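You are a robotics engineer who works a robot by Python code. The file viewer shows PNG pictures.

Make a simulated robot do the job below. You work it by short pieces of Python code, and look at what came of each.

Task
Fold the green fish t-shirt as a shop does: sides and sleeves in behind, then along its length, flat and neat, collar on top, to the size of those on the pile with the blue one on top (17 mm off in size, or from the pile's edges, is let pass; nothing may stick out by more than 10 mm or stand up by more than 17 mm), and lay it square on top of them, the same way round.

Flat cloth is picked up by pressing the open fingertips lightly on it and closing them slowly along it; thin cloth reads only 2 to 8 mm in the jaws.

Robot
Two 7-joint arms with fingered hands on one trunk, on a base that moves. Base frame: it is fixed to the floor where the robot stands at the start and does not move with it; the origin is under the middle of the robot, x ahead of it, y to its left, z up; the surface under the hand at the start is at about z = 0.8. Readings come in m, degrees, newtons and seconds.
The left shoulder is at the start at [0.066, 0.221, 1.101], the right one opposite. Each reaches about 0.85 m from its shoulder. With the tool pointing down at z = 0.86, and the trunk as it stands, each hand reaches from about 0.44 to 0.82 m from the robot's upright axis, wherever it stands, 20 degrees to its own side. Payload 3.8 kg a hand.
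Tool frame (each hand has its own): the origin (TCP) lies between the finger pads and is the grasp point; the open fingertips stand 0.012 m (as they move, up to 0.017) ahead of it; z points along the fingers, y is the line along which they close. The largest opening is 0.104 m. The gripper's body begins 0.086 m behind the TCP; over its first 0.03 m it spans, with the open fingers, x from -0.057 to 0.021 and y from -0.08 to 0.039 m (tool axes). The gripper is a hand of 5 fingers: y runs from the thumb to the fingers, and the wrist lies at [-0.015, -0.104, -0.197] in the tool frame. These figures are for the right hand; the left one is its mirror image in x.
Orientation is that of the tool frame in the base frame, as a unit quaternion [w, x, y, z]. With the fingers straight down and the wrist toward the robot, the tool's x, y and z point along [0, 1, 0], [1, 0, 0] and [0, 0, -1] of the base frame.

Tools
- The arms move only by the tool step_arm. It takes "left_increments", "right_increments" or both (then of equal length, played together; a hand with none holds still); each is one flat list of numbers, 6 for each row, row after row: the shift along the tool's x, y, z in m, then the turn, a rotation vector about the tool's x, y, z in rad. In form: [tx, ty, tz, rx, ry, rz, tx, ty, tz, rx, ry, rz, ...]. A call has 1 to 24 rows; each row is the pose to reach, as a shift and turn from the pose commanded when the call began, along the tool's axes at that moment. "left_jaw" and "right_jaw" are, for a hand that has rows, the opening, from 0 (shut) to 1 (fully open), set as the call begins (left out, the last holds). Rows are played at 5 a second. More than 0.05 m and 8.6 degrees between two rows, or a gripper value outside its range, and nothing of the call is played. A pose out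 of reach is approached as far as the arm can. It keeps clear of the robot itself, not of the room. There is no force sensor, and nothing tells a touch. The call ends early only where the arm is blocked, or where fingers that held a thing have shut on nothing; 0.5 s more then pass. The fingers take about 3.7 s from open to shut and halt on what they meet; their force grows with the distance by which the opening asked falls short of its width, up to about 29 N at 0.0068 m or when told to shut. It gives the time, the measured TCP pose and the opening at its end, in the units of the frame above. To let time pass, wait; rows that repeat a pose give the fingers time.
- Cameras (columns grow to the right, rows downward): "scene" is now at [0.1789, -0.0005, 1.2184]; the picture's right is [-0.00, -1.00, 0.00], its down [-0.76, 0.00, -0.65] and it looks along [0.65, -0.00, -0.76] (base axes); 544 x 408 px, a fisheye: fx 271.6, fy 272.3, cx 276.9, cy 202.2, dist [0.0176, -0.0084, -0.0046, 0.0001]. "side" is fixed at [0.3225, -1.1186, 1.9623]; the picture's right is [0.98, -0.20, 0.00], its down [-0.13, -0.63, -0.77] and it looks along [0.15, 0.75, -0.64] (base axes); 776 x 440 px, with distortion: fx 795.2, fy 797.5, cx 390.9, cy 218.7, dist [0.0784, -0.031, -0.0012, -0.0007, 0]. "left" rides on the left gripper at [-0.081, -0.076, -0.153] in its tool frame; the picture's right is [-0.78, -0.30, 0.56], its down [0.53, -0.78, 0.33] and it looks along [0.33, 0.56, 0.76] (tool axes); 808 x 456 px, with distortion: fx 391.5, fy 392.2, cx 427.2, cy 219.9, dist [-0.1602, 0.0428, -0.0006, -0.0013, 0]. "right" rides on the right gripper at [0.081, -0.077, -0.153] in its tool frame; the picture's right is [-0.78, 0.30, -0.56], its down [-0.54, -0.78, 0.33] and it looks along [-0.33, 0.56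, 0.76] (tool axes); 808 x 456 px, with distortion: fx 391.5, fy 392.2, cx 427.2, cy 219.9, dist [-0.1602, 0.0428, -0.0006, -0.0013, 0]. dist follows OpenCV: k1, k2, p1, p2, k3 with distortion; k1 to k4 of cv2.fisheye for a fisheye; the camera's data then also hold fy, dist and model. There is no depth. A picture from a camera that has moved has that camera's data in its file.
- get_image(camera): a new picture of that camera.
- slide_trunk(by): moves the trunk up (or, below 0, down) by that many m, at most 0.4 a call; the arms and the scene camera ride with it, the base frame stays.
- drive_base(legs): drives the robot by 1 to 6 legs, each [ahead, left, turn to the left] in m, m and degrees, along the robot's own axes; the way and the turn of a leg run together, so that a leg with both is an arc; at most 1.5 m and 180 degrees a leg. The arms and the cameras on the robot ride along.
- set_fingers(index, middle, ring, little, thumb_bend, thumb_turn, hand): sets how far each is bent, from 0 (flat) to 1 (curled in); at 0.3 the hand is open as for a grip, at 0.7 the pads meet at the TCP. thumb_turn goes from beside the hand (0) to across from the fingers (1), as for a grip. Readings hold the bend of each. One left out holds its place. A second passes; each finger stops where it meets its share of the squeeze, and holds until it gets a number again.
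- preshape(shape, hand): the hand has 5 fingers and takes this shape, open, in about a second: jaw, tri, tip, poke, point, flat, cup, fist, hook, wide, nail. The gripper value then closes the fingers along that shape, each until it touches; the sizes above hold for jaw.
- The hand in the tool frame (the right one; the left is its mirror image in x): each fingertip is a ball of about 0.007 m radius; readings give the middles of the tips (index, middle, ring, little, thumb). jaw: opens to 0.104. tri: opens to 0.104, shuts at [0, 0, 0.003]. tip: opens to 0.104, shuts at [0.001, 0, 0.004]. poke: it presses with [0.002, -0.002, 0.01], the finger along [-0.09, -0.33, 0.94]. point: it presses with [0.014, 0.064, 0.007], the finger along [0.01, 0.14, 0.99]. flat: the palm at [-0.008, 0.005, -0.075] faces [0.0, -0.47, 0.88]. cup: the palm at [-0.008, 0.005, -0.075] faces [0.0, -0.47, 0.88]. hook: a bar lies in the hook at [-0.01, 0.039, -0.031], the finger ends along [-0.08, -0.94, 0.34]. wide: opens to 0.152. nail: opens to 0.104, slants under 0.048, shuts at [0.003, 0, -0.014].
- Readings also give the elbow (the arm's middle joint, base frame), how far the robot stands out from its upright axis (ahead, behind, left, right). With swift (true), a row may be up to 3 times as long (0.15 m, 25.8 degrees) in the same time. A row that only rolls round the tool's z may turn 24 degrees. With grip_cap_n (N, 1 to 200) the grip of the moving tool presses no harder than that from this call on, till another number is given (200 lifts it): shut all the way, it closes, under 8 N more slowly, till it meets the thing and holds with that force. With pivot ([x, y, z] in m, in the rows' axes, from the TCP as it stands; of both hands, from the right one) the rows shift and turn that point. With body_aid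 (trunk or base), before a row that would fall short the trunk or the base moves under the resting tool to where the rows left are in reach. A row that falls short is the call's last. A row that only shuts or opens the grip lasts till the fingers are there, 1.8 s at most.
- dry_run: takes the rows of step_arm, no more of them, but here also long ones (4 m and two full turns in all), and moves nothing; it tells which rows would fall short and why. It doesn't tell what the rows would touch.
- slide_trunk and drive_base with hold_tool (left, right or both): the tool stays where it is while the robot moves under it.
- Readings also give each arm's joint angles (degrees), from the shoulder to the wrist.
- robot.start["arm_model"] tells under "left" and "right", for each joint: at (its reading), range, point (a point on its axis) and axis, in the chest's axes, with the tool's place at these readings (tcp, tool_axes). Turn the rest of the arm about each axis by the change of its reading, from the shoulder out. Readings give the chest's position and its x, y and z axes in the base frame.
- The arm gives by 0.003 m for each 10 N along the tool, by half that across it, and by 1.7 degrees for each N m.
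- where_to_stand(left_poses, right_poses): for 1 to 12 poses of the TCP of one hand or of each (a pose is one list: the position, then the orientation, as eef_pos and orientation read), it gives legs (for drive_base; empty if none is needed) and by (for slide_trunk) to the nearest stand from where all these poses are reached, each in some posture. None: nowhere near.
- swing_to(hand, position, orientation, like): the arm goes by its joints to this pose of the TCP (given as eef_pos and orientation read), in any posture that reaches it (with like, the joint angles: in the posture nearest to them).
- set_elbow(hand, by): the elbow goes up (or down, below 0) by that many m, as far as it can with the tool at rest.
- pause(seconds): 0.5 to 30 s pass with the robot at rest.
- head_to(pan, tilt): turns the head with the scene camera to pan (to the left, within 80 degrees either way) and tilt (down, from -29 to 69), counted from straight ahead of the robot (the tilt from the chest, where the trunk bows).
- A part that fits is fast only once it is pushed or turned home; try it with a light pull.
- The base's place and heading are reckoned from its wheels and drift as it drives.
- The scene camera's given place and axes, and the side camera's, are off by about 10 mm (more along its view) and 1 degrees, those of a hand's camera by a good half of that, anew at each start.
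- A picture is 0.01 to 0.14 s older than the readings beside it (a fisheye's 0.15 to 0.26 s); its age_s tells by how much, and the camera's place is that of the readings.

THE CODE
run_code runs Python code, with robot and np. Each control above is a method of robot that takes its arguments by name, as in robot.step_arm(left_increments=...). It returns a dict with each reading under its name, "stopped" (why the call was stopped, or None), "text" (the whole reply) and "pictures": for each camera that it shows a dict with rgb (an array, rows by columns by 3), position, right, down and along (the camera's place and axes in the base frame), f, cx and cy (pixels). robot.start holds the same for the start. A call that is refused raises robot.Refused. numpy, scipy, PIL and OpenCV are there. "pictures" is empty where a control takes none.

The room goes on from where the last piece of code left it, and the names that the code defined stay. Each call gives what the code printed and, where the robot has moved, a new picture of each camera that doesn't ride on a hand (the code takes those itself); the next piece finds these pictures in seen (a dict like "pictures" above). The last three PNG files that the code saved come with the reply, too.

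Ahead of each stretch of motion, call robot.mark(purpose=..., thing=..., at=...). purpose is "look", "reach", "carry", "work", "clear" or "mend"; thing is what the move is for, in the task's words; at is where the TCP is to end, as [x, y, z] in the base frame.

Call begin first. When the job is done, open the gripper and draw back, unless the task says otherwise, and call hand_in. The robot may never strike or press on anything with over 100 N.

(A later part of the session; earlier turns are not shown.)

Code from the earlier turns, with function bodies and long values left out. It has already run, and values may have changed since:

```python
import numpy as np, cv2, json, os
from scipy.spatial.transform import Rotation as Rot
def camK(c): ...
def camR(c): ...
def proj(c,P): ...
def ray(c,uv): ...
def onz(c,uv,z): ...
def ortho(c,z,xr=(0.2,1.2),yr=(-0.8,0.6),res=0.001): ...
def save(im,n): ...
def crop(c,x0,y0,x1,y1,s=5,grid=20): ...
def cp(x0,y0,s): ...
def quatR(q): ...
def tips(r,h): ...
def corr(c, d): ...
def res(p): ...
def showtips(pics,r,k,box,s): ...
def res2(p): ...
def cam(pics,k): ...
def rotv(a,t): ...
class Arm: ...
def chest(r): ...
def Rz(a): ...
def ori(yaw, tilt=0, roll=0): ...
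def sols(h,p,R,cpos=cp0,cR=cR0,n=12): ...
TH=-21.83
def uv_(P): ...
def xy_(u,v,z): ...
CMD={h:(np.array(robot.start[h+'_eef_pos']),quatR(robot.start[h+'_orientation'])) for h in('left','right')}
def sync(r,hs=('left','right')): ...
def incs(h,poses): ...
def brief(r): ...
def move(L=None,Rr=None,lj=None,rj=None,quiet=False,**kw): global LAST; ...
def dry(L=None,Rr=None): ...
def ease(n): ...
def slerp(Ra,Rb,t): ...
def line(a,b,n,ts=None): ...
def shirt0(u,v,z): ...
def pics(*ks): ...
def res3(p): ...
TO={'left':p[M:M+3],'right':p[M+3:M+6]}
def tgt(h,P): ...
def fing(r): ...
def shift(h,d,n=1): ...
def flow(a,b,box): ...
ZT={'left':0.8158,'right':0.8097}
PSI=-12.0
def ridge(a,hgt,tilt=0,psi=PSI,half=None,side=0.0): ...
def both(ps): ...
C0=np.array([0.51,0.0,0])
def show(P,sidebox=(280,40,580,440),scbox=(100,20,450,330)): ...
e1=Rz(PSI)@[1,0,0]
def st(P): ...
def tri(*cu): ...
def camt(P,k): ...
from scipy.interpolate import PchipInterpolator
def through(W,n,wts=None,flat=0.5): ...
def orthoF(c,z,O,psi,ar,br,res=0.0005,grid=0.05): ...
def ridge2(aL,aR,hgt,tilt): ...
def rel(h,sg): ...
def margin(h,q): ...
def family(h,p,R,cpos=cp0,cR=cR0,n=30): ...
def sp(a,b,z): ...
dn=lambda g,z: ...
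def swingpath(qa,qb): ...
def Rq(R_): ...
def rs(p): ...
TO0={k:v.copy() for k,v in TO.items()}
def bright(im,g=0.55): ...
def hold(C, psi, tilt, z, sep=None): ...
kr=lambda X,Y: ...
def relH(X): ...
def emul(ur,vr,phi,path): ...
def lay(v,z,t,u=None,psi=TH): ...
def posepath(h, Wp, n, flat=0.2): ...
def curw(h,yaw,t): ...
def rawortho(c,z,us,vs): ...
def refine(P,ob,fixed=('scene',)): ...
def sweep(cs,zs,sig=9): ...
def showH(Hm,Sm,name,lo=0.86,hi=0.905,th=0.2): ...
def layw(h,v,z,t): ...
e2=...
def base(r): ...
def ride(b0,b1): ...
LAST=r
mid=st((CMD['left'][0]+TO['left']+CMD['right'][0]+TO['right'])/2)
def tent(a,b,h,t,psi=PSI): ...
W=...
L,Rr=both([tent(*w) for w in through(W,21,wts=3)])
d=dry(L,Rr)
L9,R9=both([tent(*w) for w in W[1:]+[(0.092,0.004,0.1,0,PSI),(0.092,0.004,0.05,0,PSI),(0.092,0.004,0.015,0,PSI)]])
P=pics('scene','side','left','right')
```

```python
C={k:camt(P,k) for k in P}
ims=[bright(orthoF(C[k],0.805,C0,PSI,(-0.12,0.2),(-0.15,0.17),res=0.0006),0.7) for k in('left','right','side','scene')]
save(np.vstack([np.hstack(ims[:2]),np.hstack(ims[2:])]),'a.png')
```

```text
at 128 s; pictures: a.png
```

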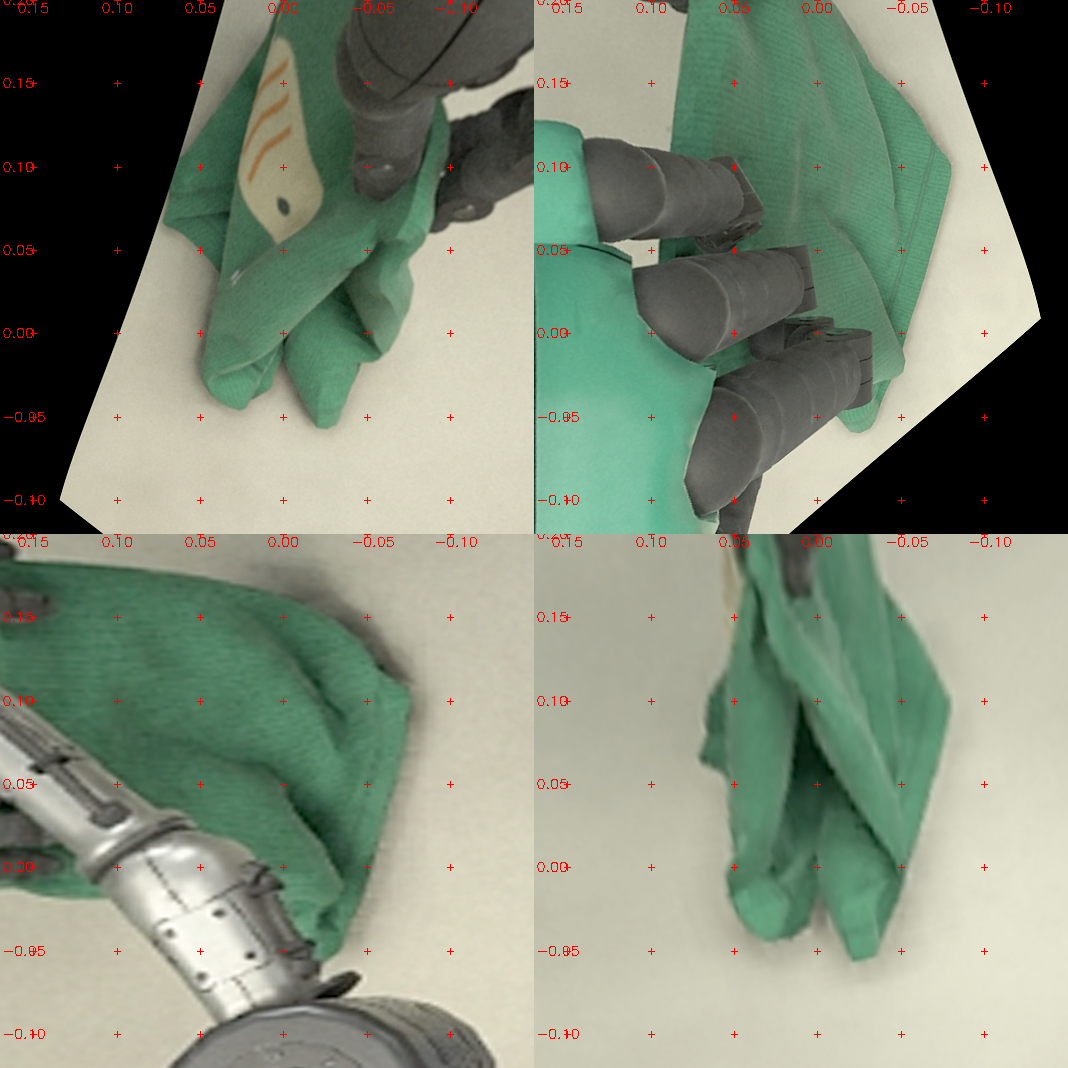

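```python
W=[(0.08,0.004,0.136,0,PSI),(0.072,-0.05,0.127,8,PSI),(0.06,-0.11,0.088,20,PSI),(0.052,-0.148,0.035,28,PSI)]
L,Rr=both([tent(*w) for w in through(W,13,wts=3)])
d=dry(L,Rr)
if 'short' not in d['text']:
    robot.mark(purpose="mend",thing="green fish t-shirt: lay it down with the collar end free",at=[float(x) for x in sp(0.052,-0.148,0.85)])
    r=move(L,Rr)
    P=pics('scene','side','left','right'); show(P,scbox=(130,20,450,310))
    C={k:camt(P,k) for k in P}
    ims=[bright(orthoF(C[k],0.81,C0,PSI,(-0.12,0.2),(-0.2,0.12),res=0.0006),0.7) for k in('left','right','side','scene')]
    save(np.vstack([np.hstack(ims[:2]),np.hstack(ims[2:])]),'b.png')
```

```text
every row is in reach
left fingertips at the last pose, as now bent (base frame): [[0.457, -0.153, 0.842], [0.473, -0.162, 0.842], [0.492, -0.158, 0.848], [0.506, -0.167, 0.861], [0.469, -0.143, 0.852]]
right fingertips at the last pose, as now bent (base frame): [[0.584, -0.165, 0.846], [0.602, -0.168, 0.846], [0.617, -0.179, 0.848], [0.631, -0.186, 0.859], [0.587, -0.181, 0.839]]
t 132.3 stopped None
left uvz [0.4877 0.0362 0.8519] err [-0.5 -1.5  1.3] [0.3 0.2 0. ] open 0.0 elbow [0.268 0.268 1.08 ] q [96.7, -7.6, -88.7, 63.6, 89.9, -82.3, -30.9]
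right uvz [0.6111 0.0587 0.848 ] err [-3.8 -2.3  0.2] [-0.1  0.5 -0.3] open 0.0 elbow [ 0.381 -0.3    0.976] q [61.2, 46.1, -47.5, 72.8, 122.6, -66.0, -74.8]
at 133 s; pictures: scene, side, a.png, c.png, b.png
```

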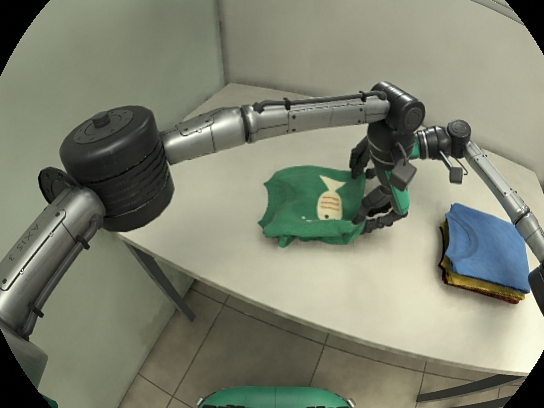

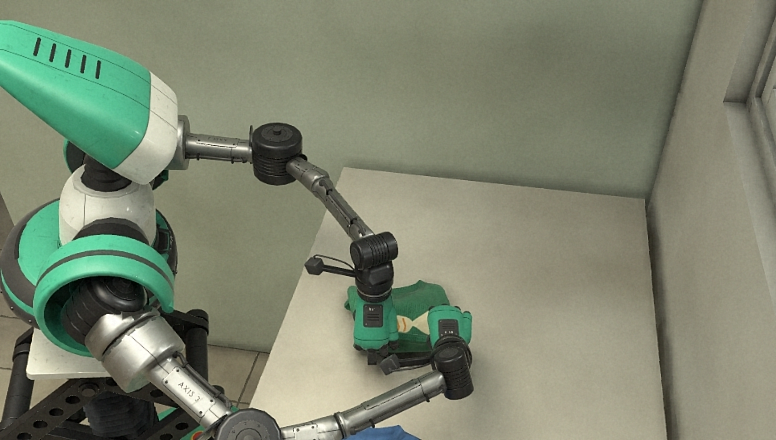

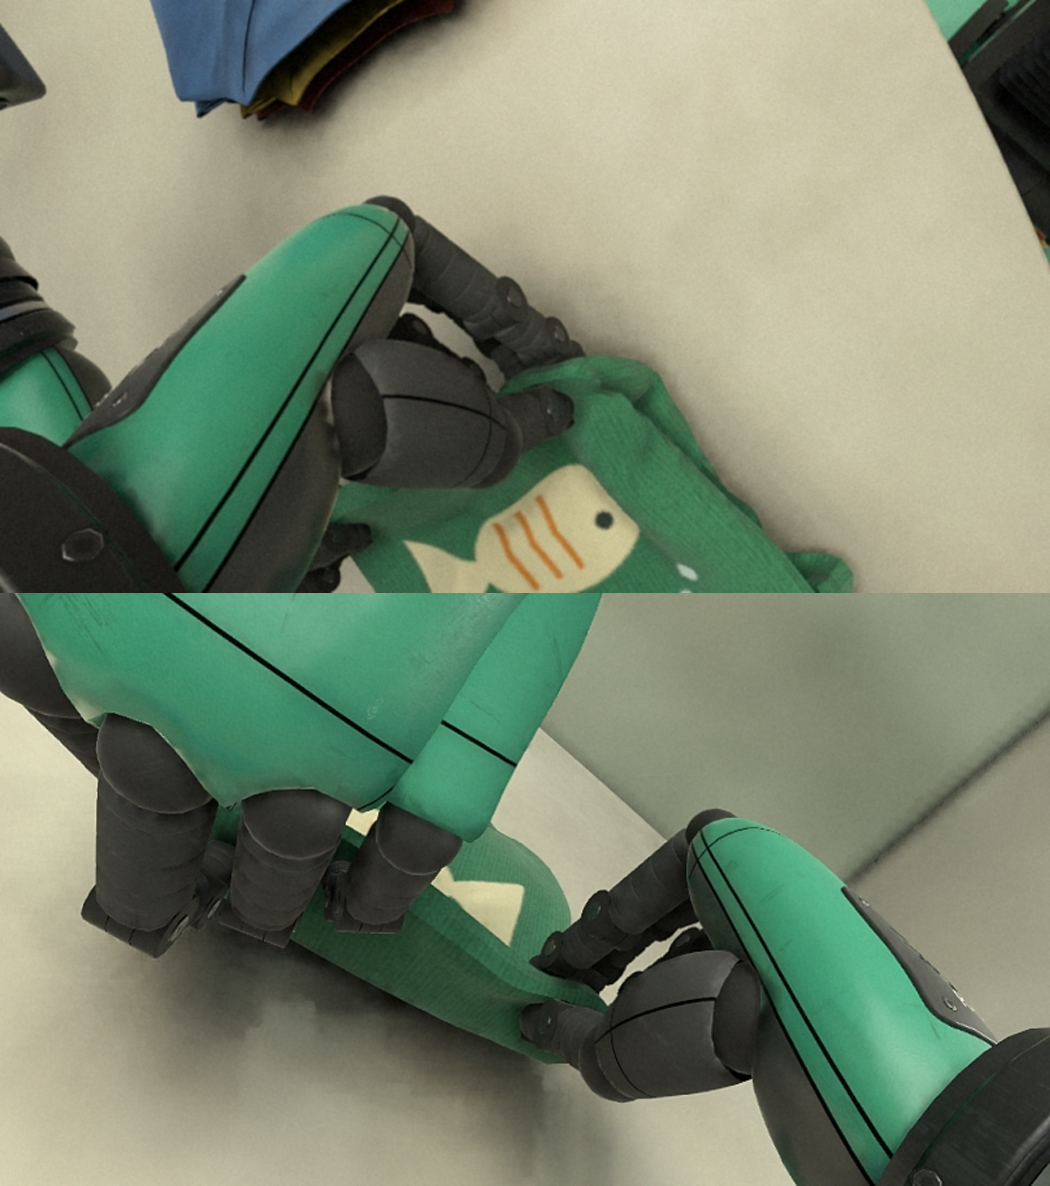

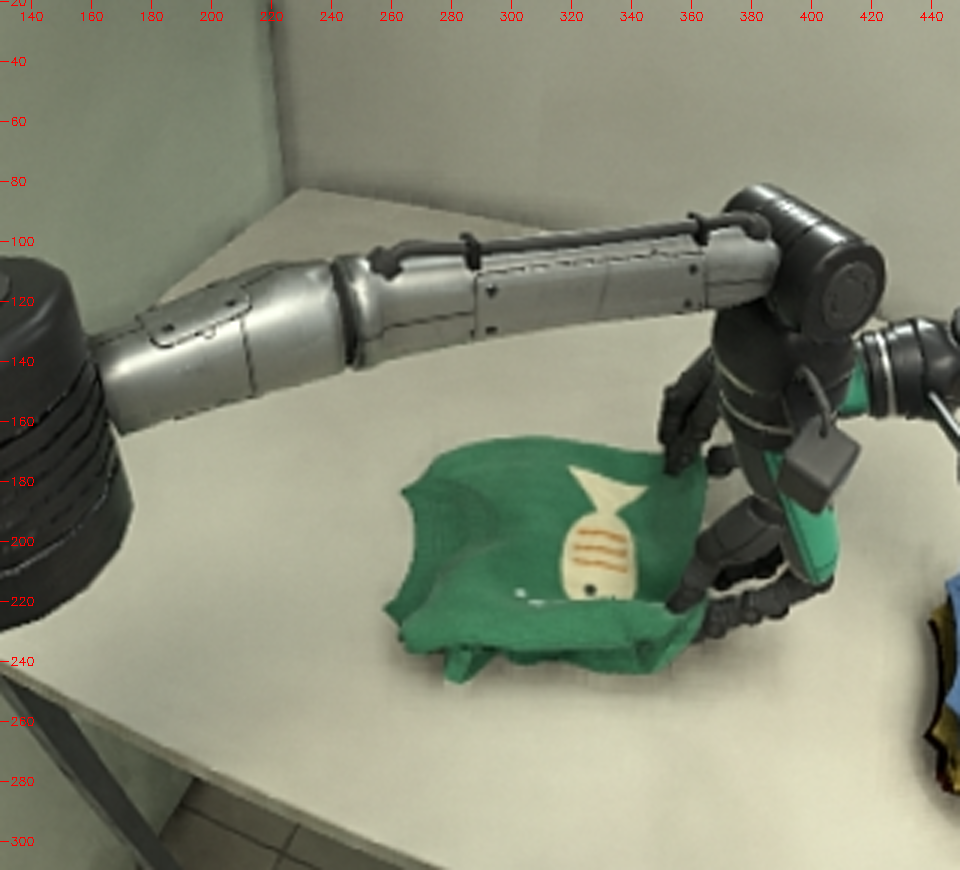

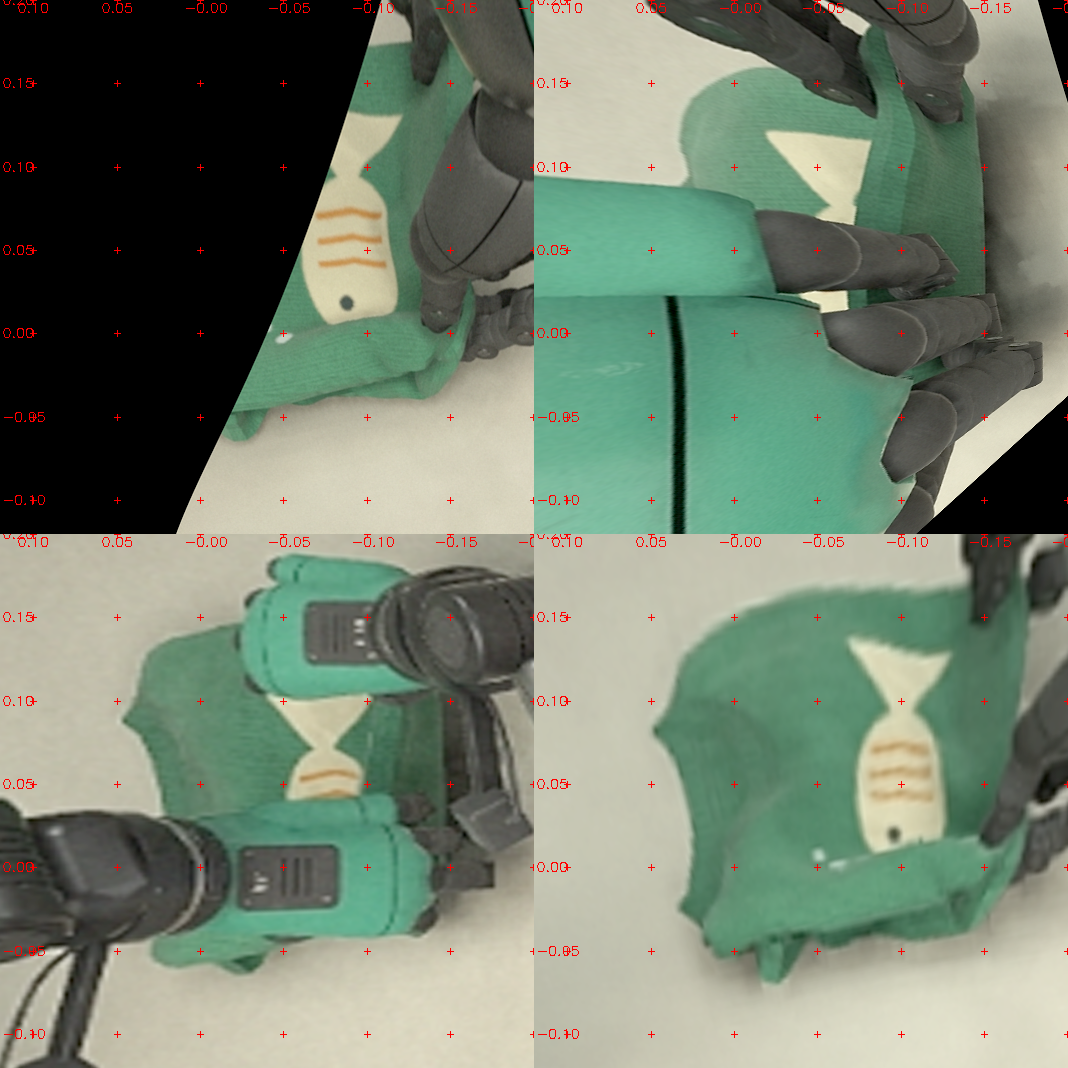

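```python
def spath(Wp,n,flat=0.2): return [(sp(a,b,z),ori(yw,t)) for a,b,z,yw,t in through(Wp,n,wts=3,flat=flat)]
def cur(h,yaw,t):
    s=CMD[h][0]-C0; return (s@e1,s@e2,s[2],yaw,t)
l0=cur('left',PSI-90,-28); r0=cur('right',PSI+90,28); print(l0,r0)
WL=[l0,(l0[0],l0[1]-0.012,l0[2]+0.022,PSI-90,-26),(l0[0]+0.004,l0[1]+0.005,0.915,PSI-84,-18),(0.02,-0.08,0.945,PSI-58,-7),(0.07,-0.015,0.935,PSI-22,-1),(0.103,0.012,0.895,PSI,0)]
WR=[r0,(r0[0],r0[1]-0.012,r0[2]+0.022,PSI+90,26),(r0[0],r0[1]-0.035,0.91,PSI+80,19),(0.105,-0.215,0.945,PSI+50,9),(0.09,-0.235,0.96,PSI+20,2),(0.085,-0.235,0.96,PSI,0)]
L=[CMD['left']]*2+spath(WL,21); 
# the right hand keeps time with the left one
tt=np.interp(np.arange(1,22),[0,4,8,13,17,21],np.arange(6)); Wr=PchipInterpolator(np.arange(6),np.array(WR))(tt); Wl=PchipInterpolator(np.arange(6),np.array(WL))(tt)
L=[CMD['left']]*2+[(sp(a,b,z),ori(y,t)) for a,b,z,y,t in Wl]; Rr=[CMD['right']]*2+[(sp(a,b,z),ori(y,t)) for a,b,z,y,t in Wr]
def steps(A_,h):
    A_=[CMD[h]]+A_; return max(np.linalg.norm(a[0]-b[0]) for a,b in zip(A_,A_[1:])).round(4),max(np.degrees(Rot.from_matrix(a[1].T@b[1]).magnitude()) for a,b in zip(A_,A_[1:])).round(1)
print(steps(L,'left'),steps(Rr,'right'))
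d=dry(L,Rr)
```

```text
(np.float64(-0.012000012184684493), np.float64(-0.15198024547069564), np.float64(0.8505873779674635), -102.0, -28) (np.float64(0.11650150600321137), np.float64(-0.14939879827725983), np.float64(0.8478126220325365), 78.0, 28)
(np.float64(0.0229), np.float64(9.9)) (np.float64(0.0127), np.float64(8.2))
every row is in reach
left fingertips at the last pose, as now bent (base frame): [[0.621, -0.022, 0.89], [0.629, -0.005, 0.893], [0.624, 0.014, 0.895], [0.627, 0.029, 0.91], [0.608, -0.009, 0.893]]
right fingertips at the last pose, as now bent (base frame): [[0.548, -0.244, 0.955], [0.544, -0.262, 0.955], [0.536, -0.277, 0.96], [0.533, -0.292, 0.972], [0.53, -0.246, 0.956]]
at 133 s; pictures: scene, side
```

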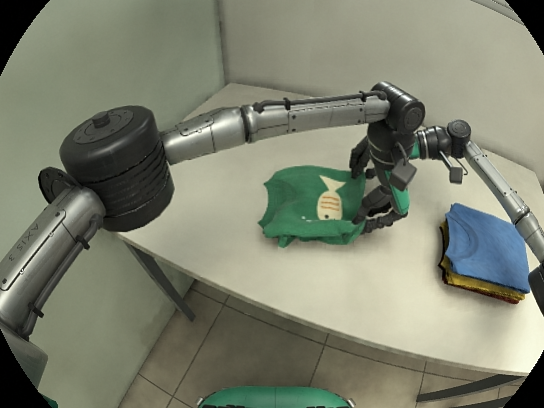

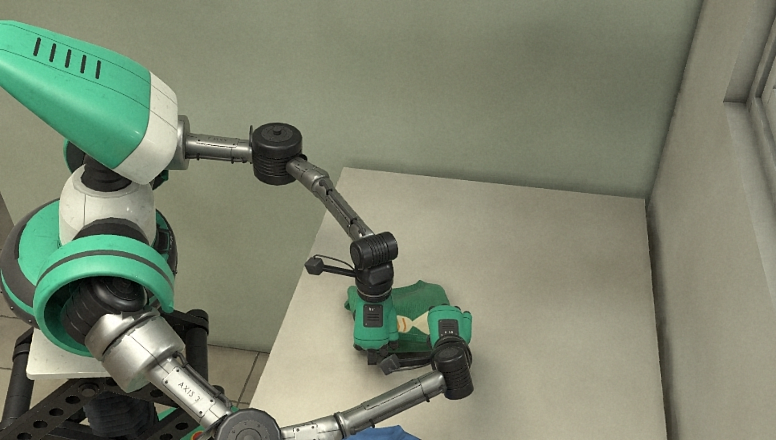

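```python
def sm(x,f=0.45): x=np.clip(x,0,1); return f*x+(1-f)*(0.5-0.5*np.cos(np.pi*x))
k=np.arange(1,22); tt=np.interp(k,[0,5,9,13,17,21],np.arange(6)); Wr=PchipInterpolator(np.arange(6),np.array(WR))(tt); Wl=PchipInterpolator(np.arange(6),np.array(WL))(tt)
Wl[:,3]=PSI-90+90*sm((k-5)/16); Wr[:,3]=PSI+90-90*sm((k-5)/16)
L=[CMD['left']]*3+[(sp(a,b,z),ori(y,t)) for a,b,z,y,t in Wl]; Rr=[CMD['right']]*3+[(sp(a,b,z),ori(y,t)) for a,b,z,y,t in Wr]
print(steps(L,'left'),steps(Rr,'right'))
d=dry(L,Rr)
if 'short' not in d['text']:
    robot.mark(purpose="mend",thing="green fish t-shirt: let go of the fold and reach for its far shoulder",at=[float(x) for x in sp(0.105,0.012,0.815)])
    r=move(L,Rr,0.45,0.45)
    for h in TO: TO[h]=TO0[h].copy()
    P=pics('scene','side','left','right'); show(P,scbox=(130,20,450,310))
    C={k:camt(P,k) for k in P}
    ims=[bright(orthoF(C[k],0.81,C0,PSI,(-0.12,0.2),(-0.2,0.12),res=0.0006),0.7) for k in('left','right','side','scene')]
    save(np.vstack([np.hstack(ims[:2]),np.hstack(ims[2:])]),'b.png')
```

```text
(np.float64(0.0229), np.float64(7.8)) (np.float64(0.0131), np.float64(7.7))
every row is in reach
left fingertips at the last pose, as now bent (base frame): [[0.621, -0.022, 0.89], [0.629, -0.005, 0.893], [0.624, 0.014, 0.895], [0.627, 0.029, 0.91], [0.608, -0.009, 0.893]]
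right fingertips at the last pose, as now bent (base frame): [[0.548, -0.244, 0.955], [0.544, -0.262, 0.955], [0.536, -0.277, 0.96], [0.533, -0.292, 0.972], [0.53, -0.246, 0.956]]
t 139.1 stopped None
left uvz [0.5736 0.2174 0.8963] err [ 0.1 -1.8  1.3] [-0.1  0.3 -0.2] open 0.0479 elbow [0.205 0.413 1.095] q [99.8, 23.6, -89.4, 87.2, 58.5, -68.1, 57.7]
right uvz [ 0.5956 -0.0303  0.9603] err [-2.7 -2.1  0.3] [-0.1  0.5 -0.2] open 0.0462 elbow [ 0.378 -0.356  1.069] q [84.3, 62.2, -61.0, 116.1, 56.6, -88.3, 59.6]
at 139 s; pictures: scene, side, a.png, c.png, b.png
```

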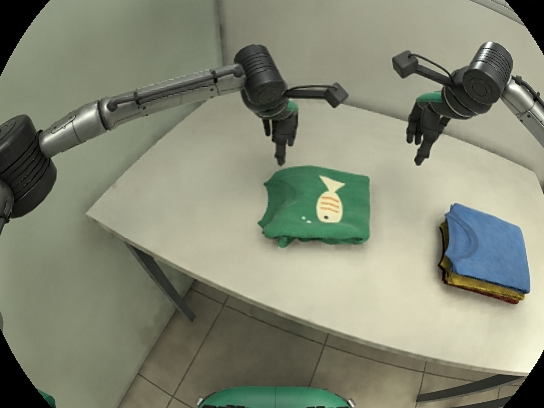

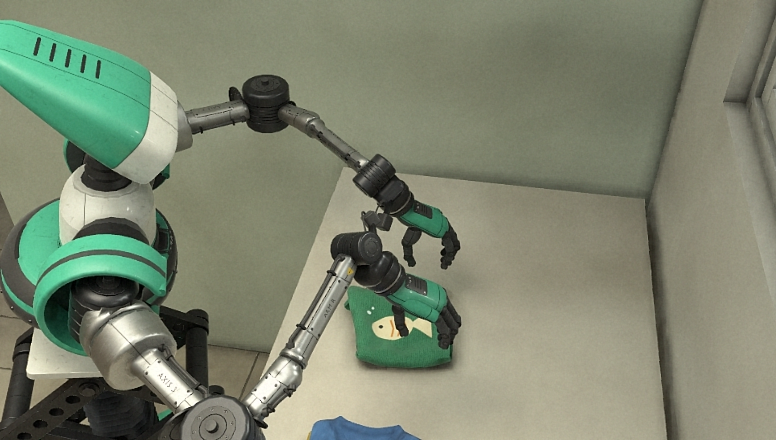

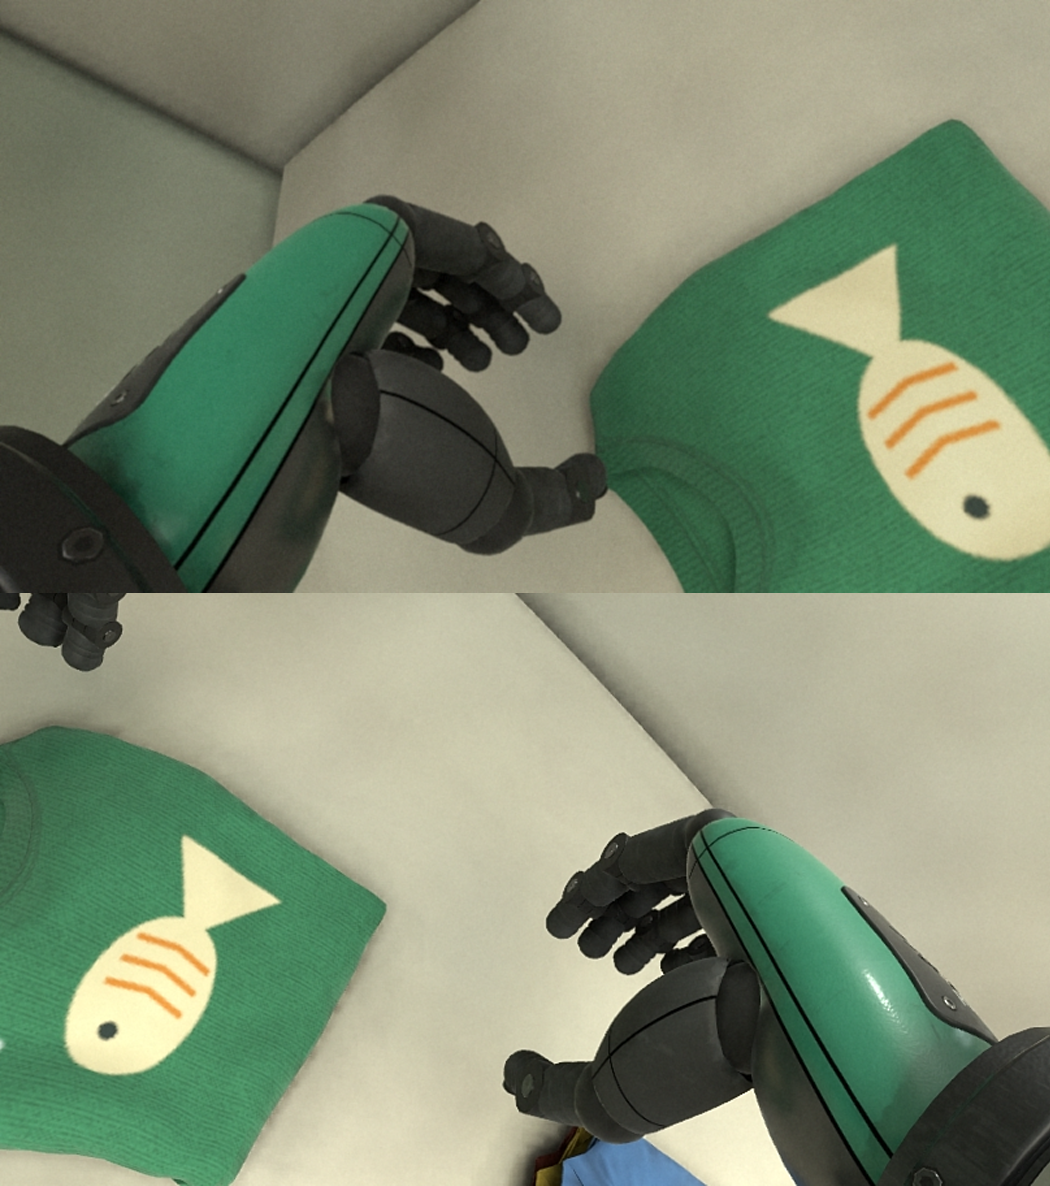

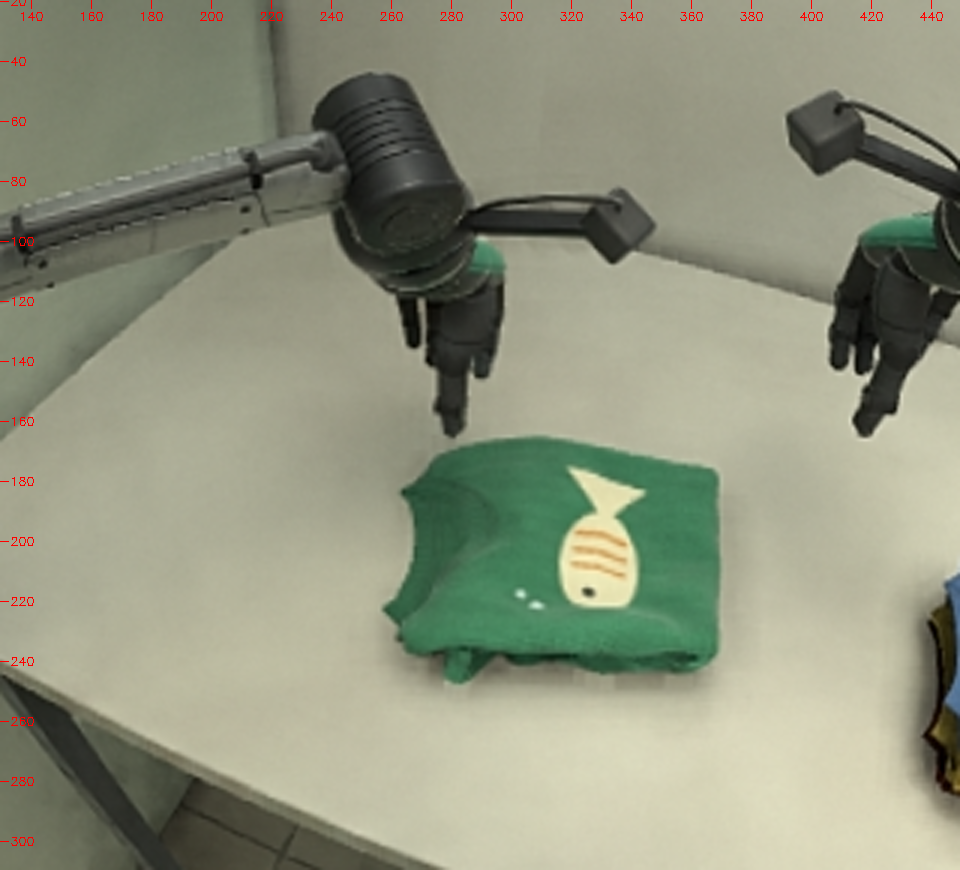

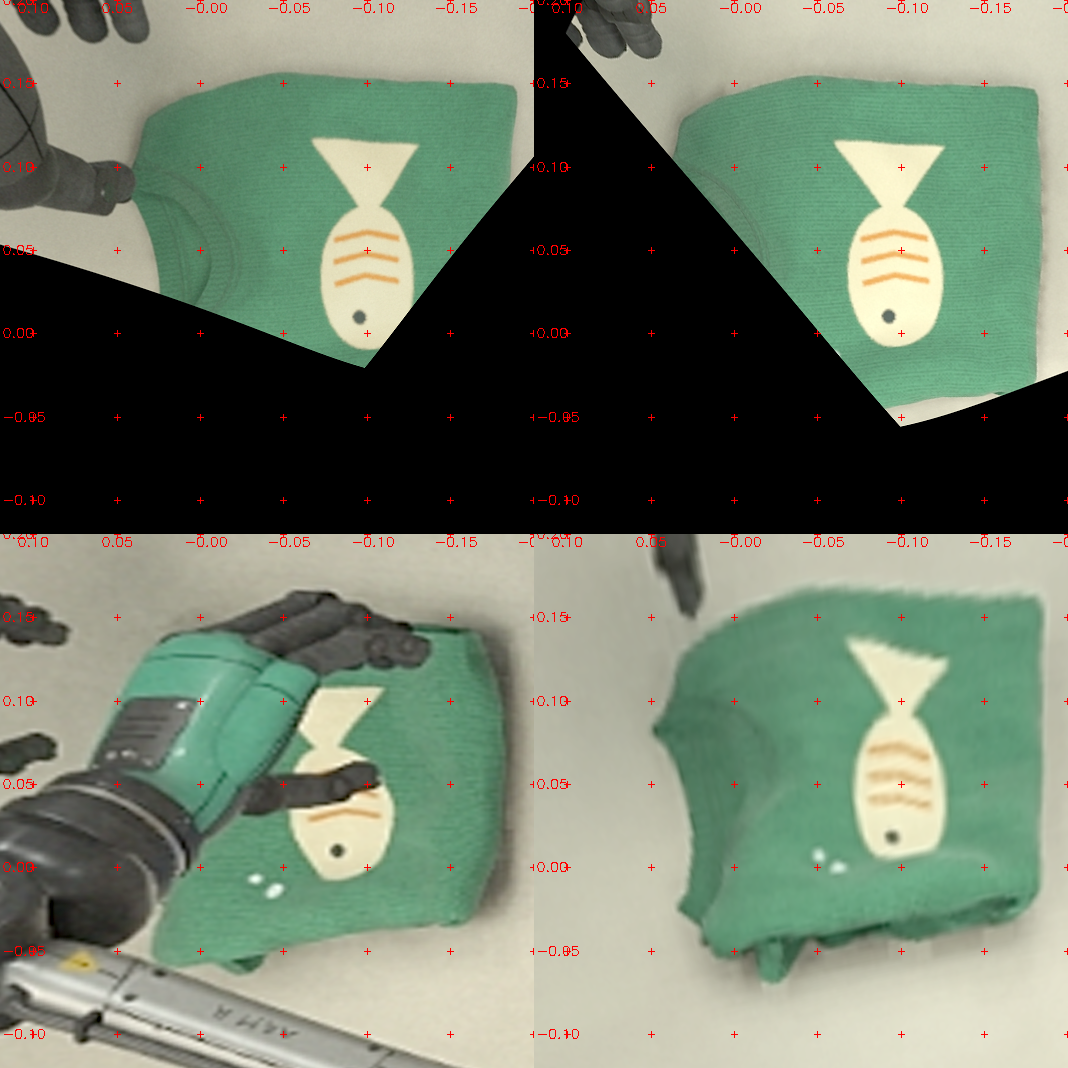

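```python
p=sp(0.102,0.015,0)-TO['left']; p[2]=ZT['left']
L=line(CMD['left'],(p,ori(PSI)),8)
r=move(L); fing(r)
P=pics('left'); save(bright(P['left']['rgb'],0.7),'a.png')
```

```text
t 141.2 stopped None
left uvz [0.5714 0.2216 0.8179] err [-0.5 -1.8  2.1] [ 0.1  0.1 -0.3] open 0.0479 elbow [0.203 0.411 1.061] q [93.2, 23.5, -93.7, 85.7, 51.2, -61.4, 61.1]
right uvz [ 0.5952 -0.0308  0.9604] err [-3.2 -2.4  0.4] [-0.1  0.5 -0.1] open 0.0462 elbow [ 0.378 -0.356  1.069] q [84.3, 62.2, -61.0, 116.1, 56.6, -88.2, 59.4]
left [0.52, 0.52, 0.52, 0.52, 0.51, 1.0] [[-6.8, 31.7, 4.2], [11.6, 30.8, 3.5], [28.4, 31.0, -0.4], [42.7, 32.6, -11.8], [-0.3, -31.3, 2.7]] tipz [0.8066 0.8074 0.8113 0.8227 0.8082]
right [0.52, 0.52, 0.52, 0.52, 0.53, 1.0] [[5.5, 30.4, 3.8], [-10.8, 30.0, 3.4], [-28.0, 31.6, 1.0], [-42.3, 33.2, -11.7], [-0.2, -31.3, 2.9]] tipz [0.9493 0.9498 0.9522 0.965  0.9508]
at 141 s; pictures: scene, side, a.png
```

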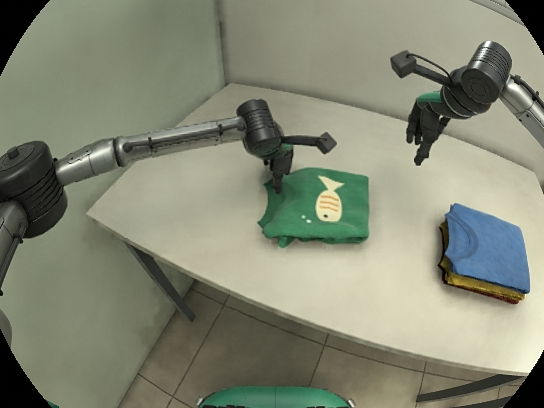

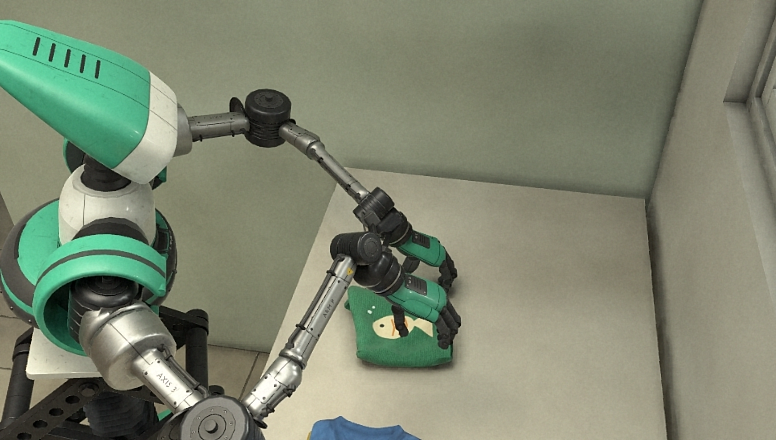

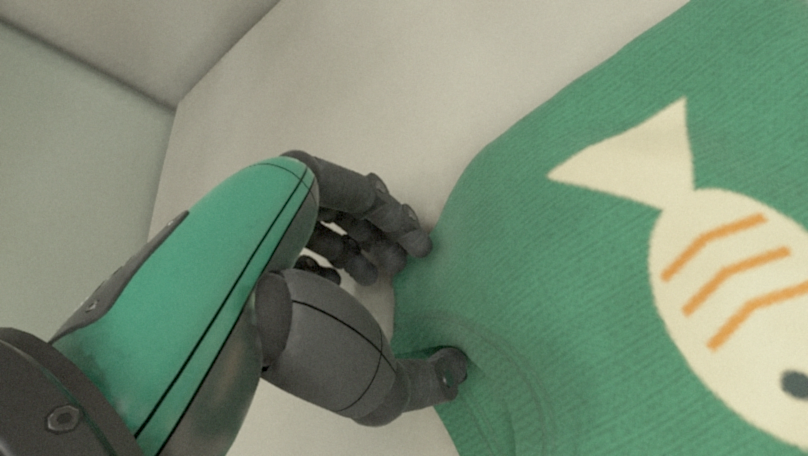

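```python
L=shift('left',[0,0,-0.0007],10)
r=move(L,lj=0); fing(r)
P=pics('left','right'); save(np.vstack([bright(P[k]['rgb'],0.7) for k in P]),'a.png')
```

```text
t 145.5 stopped None
left uvz [0.5714 0.2219 0.818 ] err [-0.4 -1.5  2.9] [ 0.1  0.1 -0.3] open 0.0 elbow [0.203 0.411 1.065] q [94.2, 23.4, -94.9, 85.6, 51.9, -60.8, 61.6]
right uvz [ 0.5951 -0.0305  0.9606] err [-3.2 -2.1  0.6] [-0.1  0.5 -0.1] open 0.0462 elbow [ 0.378 -0.356  1.069] q [84.3, 62.2, -60.9, 116.1, 56.6, -88.2, 59.4]
left [0.7, 0.71, 0.72, 0.72, 0.69, 1.0] [[-7.3, 2.0, 3.6], [11.8, 2.4, 5.2], [27.1, 0.2, 0.5], [42.8, 2.1, -12.0], [0.0, -12.1, 3.6]] tipz [0.8074 0.8058 0.8105 0.8231 0.8074]
right [0.52, 0.52, 0.52, 0.52, 0.53, 1.0] [[5.5, 30.4, 3.8], [-10.8, 30.0, 3.4], [-28.0, 31.6, 1.0], [-42.3, 33.2, -11.7], [-0.2, -31.3, 2.9]] tipz [0.9495 0.95   0.9524 0.9652 0.951 ]
at 146 s; pictures: scene, side, a.png
```

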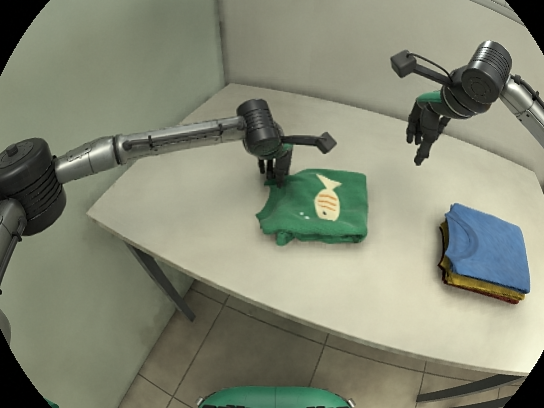

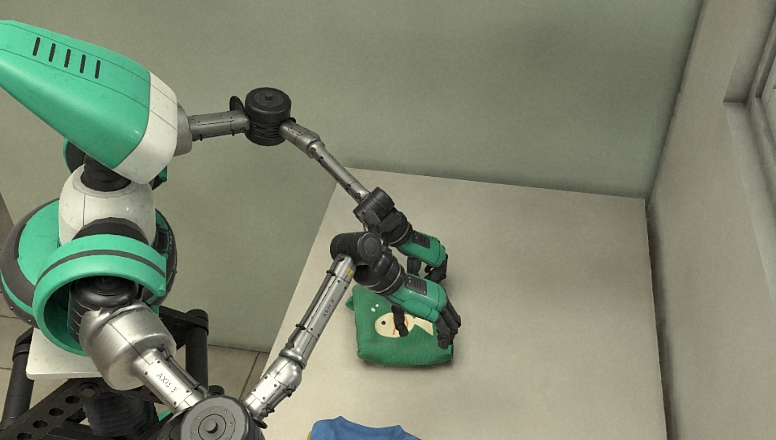

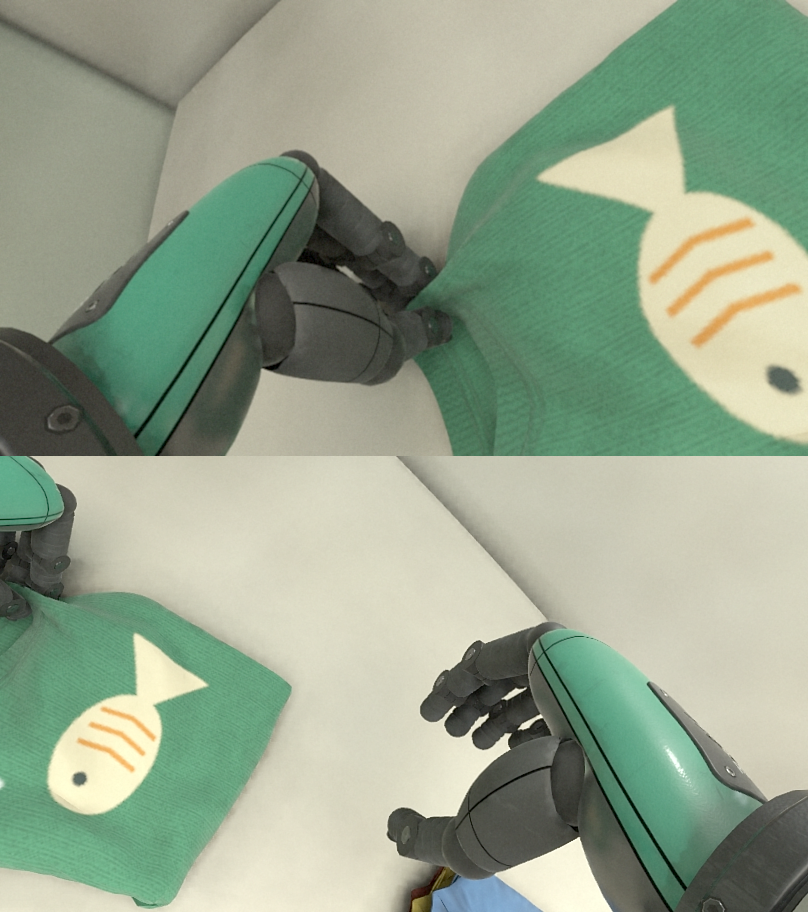

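```python
l0=cur('left',PSI,0); r0=cur('right',PSI,0)
L=spath([l0,(0.105,0.02,0.89,PSI,0),(0.11,0.07,0.99,PSI,0),(0.118,0.17,1.02,PSI,0),(0.125,0.25,1.005,PSI,0)],20,flat=0.4)
Rr=[CMD['right']]*10+spath([r0,(0.082,-0.15,0.945,PSI,0),(0.08,-0.10,0.915,PSI,0)],10)
d=dry(L,Rr)
if 'short' not in d['text']:
    robot.mark(purpose="mend",thing="green fish t-shirt: pull it open by the shoulder",at=[float(x) for x in L[-1][0]])
    r=move(L,Rr)
    P=pics('scene','side','left','right'); show(P,scbox=(130,20,450,310))
    C={k:camt(P,k) for k in P}
    ims=[bright(orthoF(C[k],0.81,C0,PSI,(-0.12,0.2),(-0.16,0.16),res=0.0006),0.7) for k in('left','right','side','scene')]
    save(np.vstack([np.hstack(ims[:2]),np.hstack(ims[2:])]),'b.png')
```

```text
every row is in reach
left fingertips at the last pose, as now bent (base frame): [[0.684, 0.209, 1.003], [0.688, 0.228, 1.002], [0.69, 0.243, 1.007], [0.695, 0.258, 1.019], [0.672, 0.219, 1.003]]
right fingertips at the last pose, as now bent (base frame): [[0.595, -0.117, 0.911], [0.592, -0.134, 0.912], [0.589, -0.151, 0.915], [0.588, -0.166, 0.927], [0.534, -0.11, 0.913]]
t 150.0 stopped None
left uvz [0.5544 0.4557 1.0064] err [-0.1 -1.6  1.4] [ 0.3  0.2 -0. ] open 0.0 elbow [0.131 0.476 1.127] q [106.0, 42.5, -79.9, 73.5, 77.2, -69.2, 20.2]
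right uvz [0.5675 0.1026 0.9151] err [-2.5 -1.4  0.1] [ 0.2  0.5 -0. ] open 0.0462 elbow [ 0.421 -0.248  1.042] q [84.7, 39.0, -69.2, 107.7, 45.2, -93.2, 71.8]
at 151 s; pictures: scene, side, a.png, c.png, b.png
```

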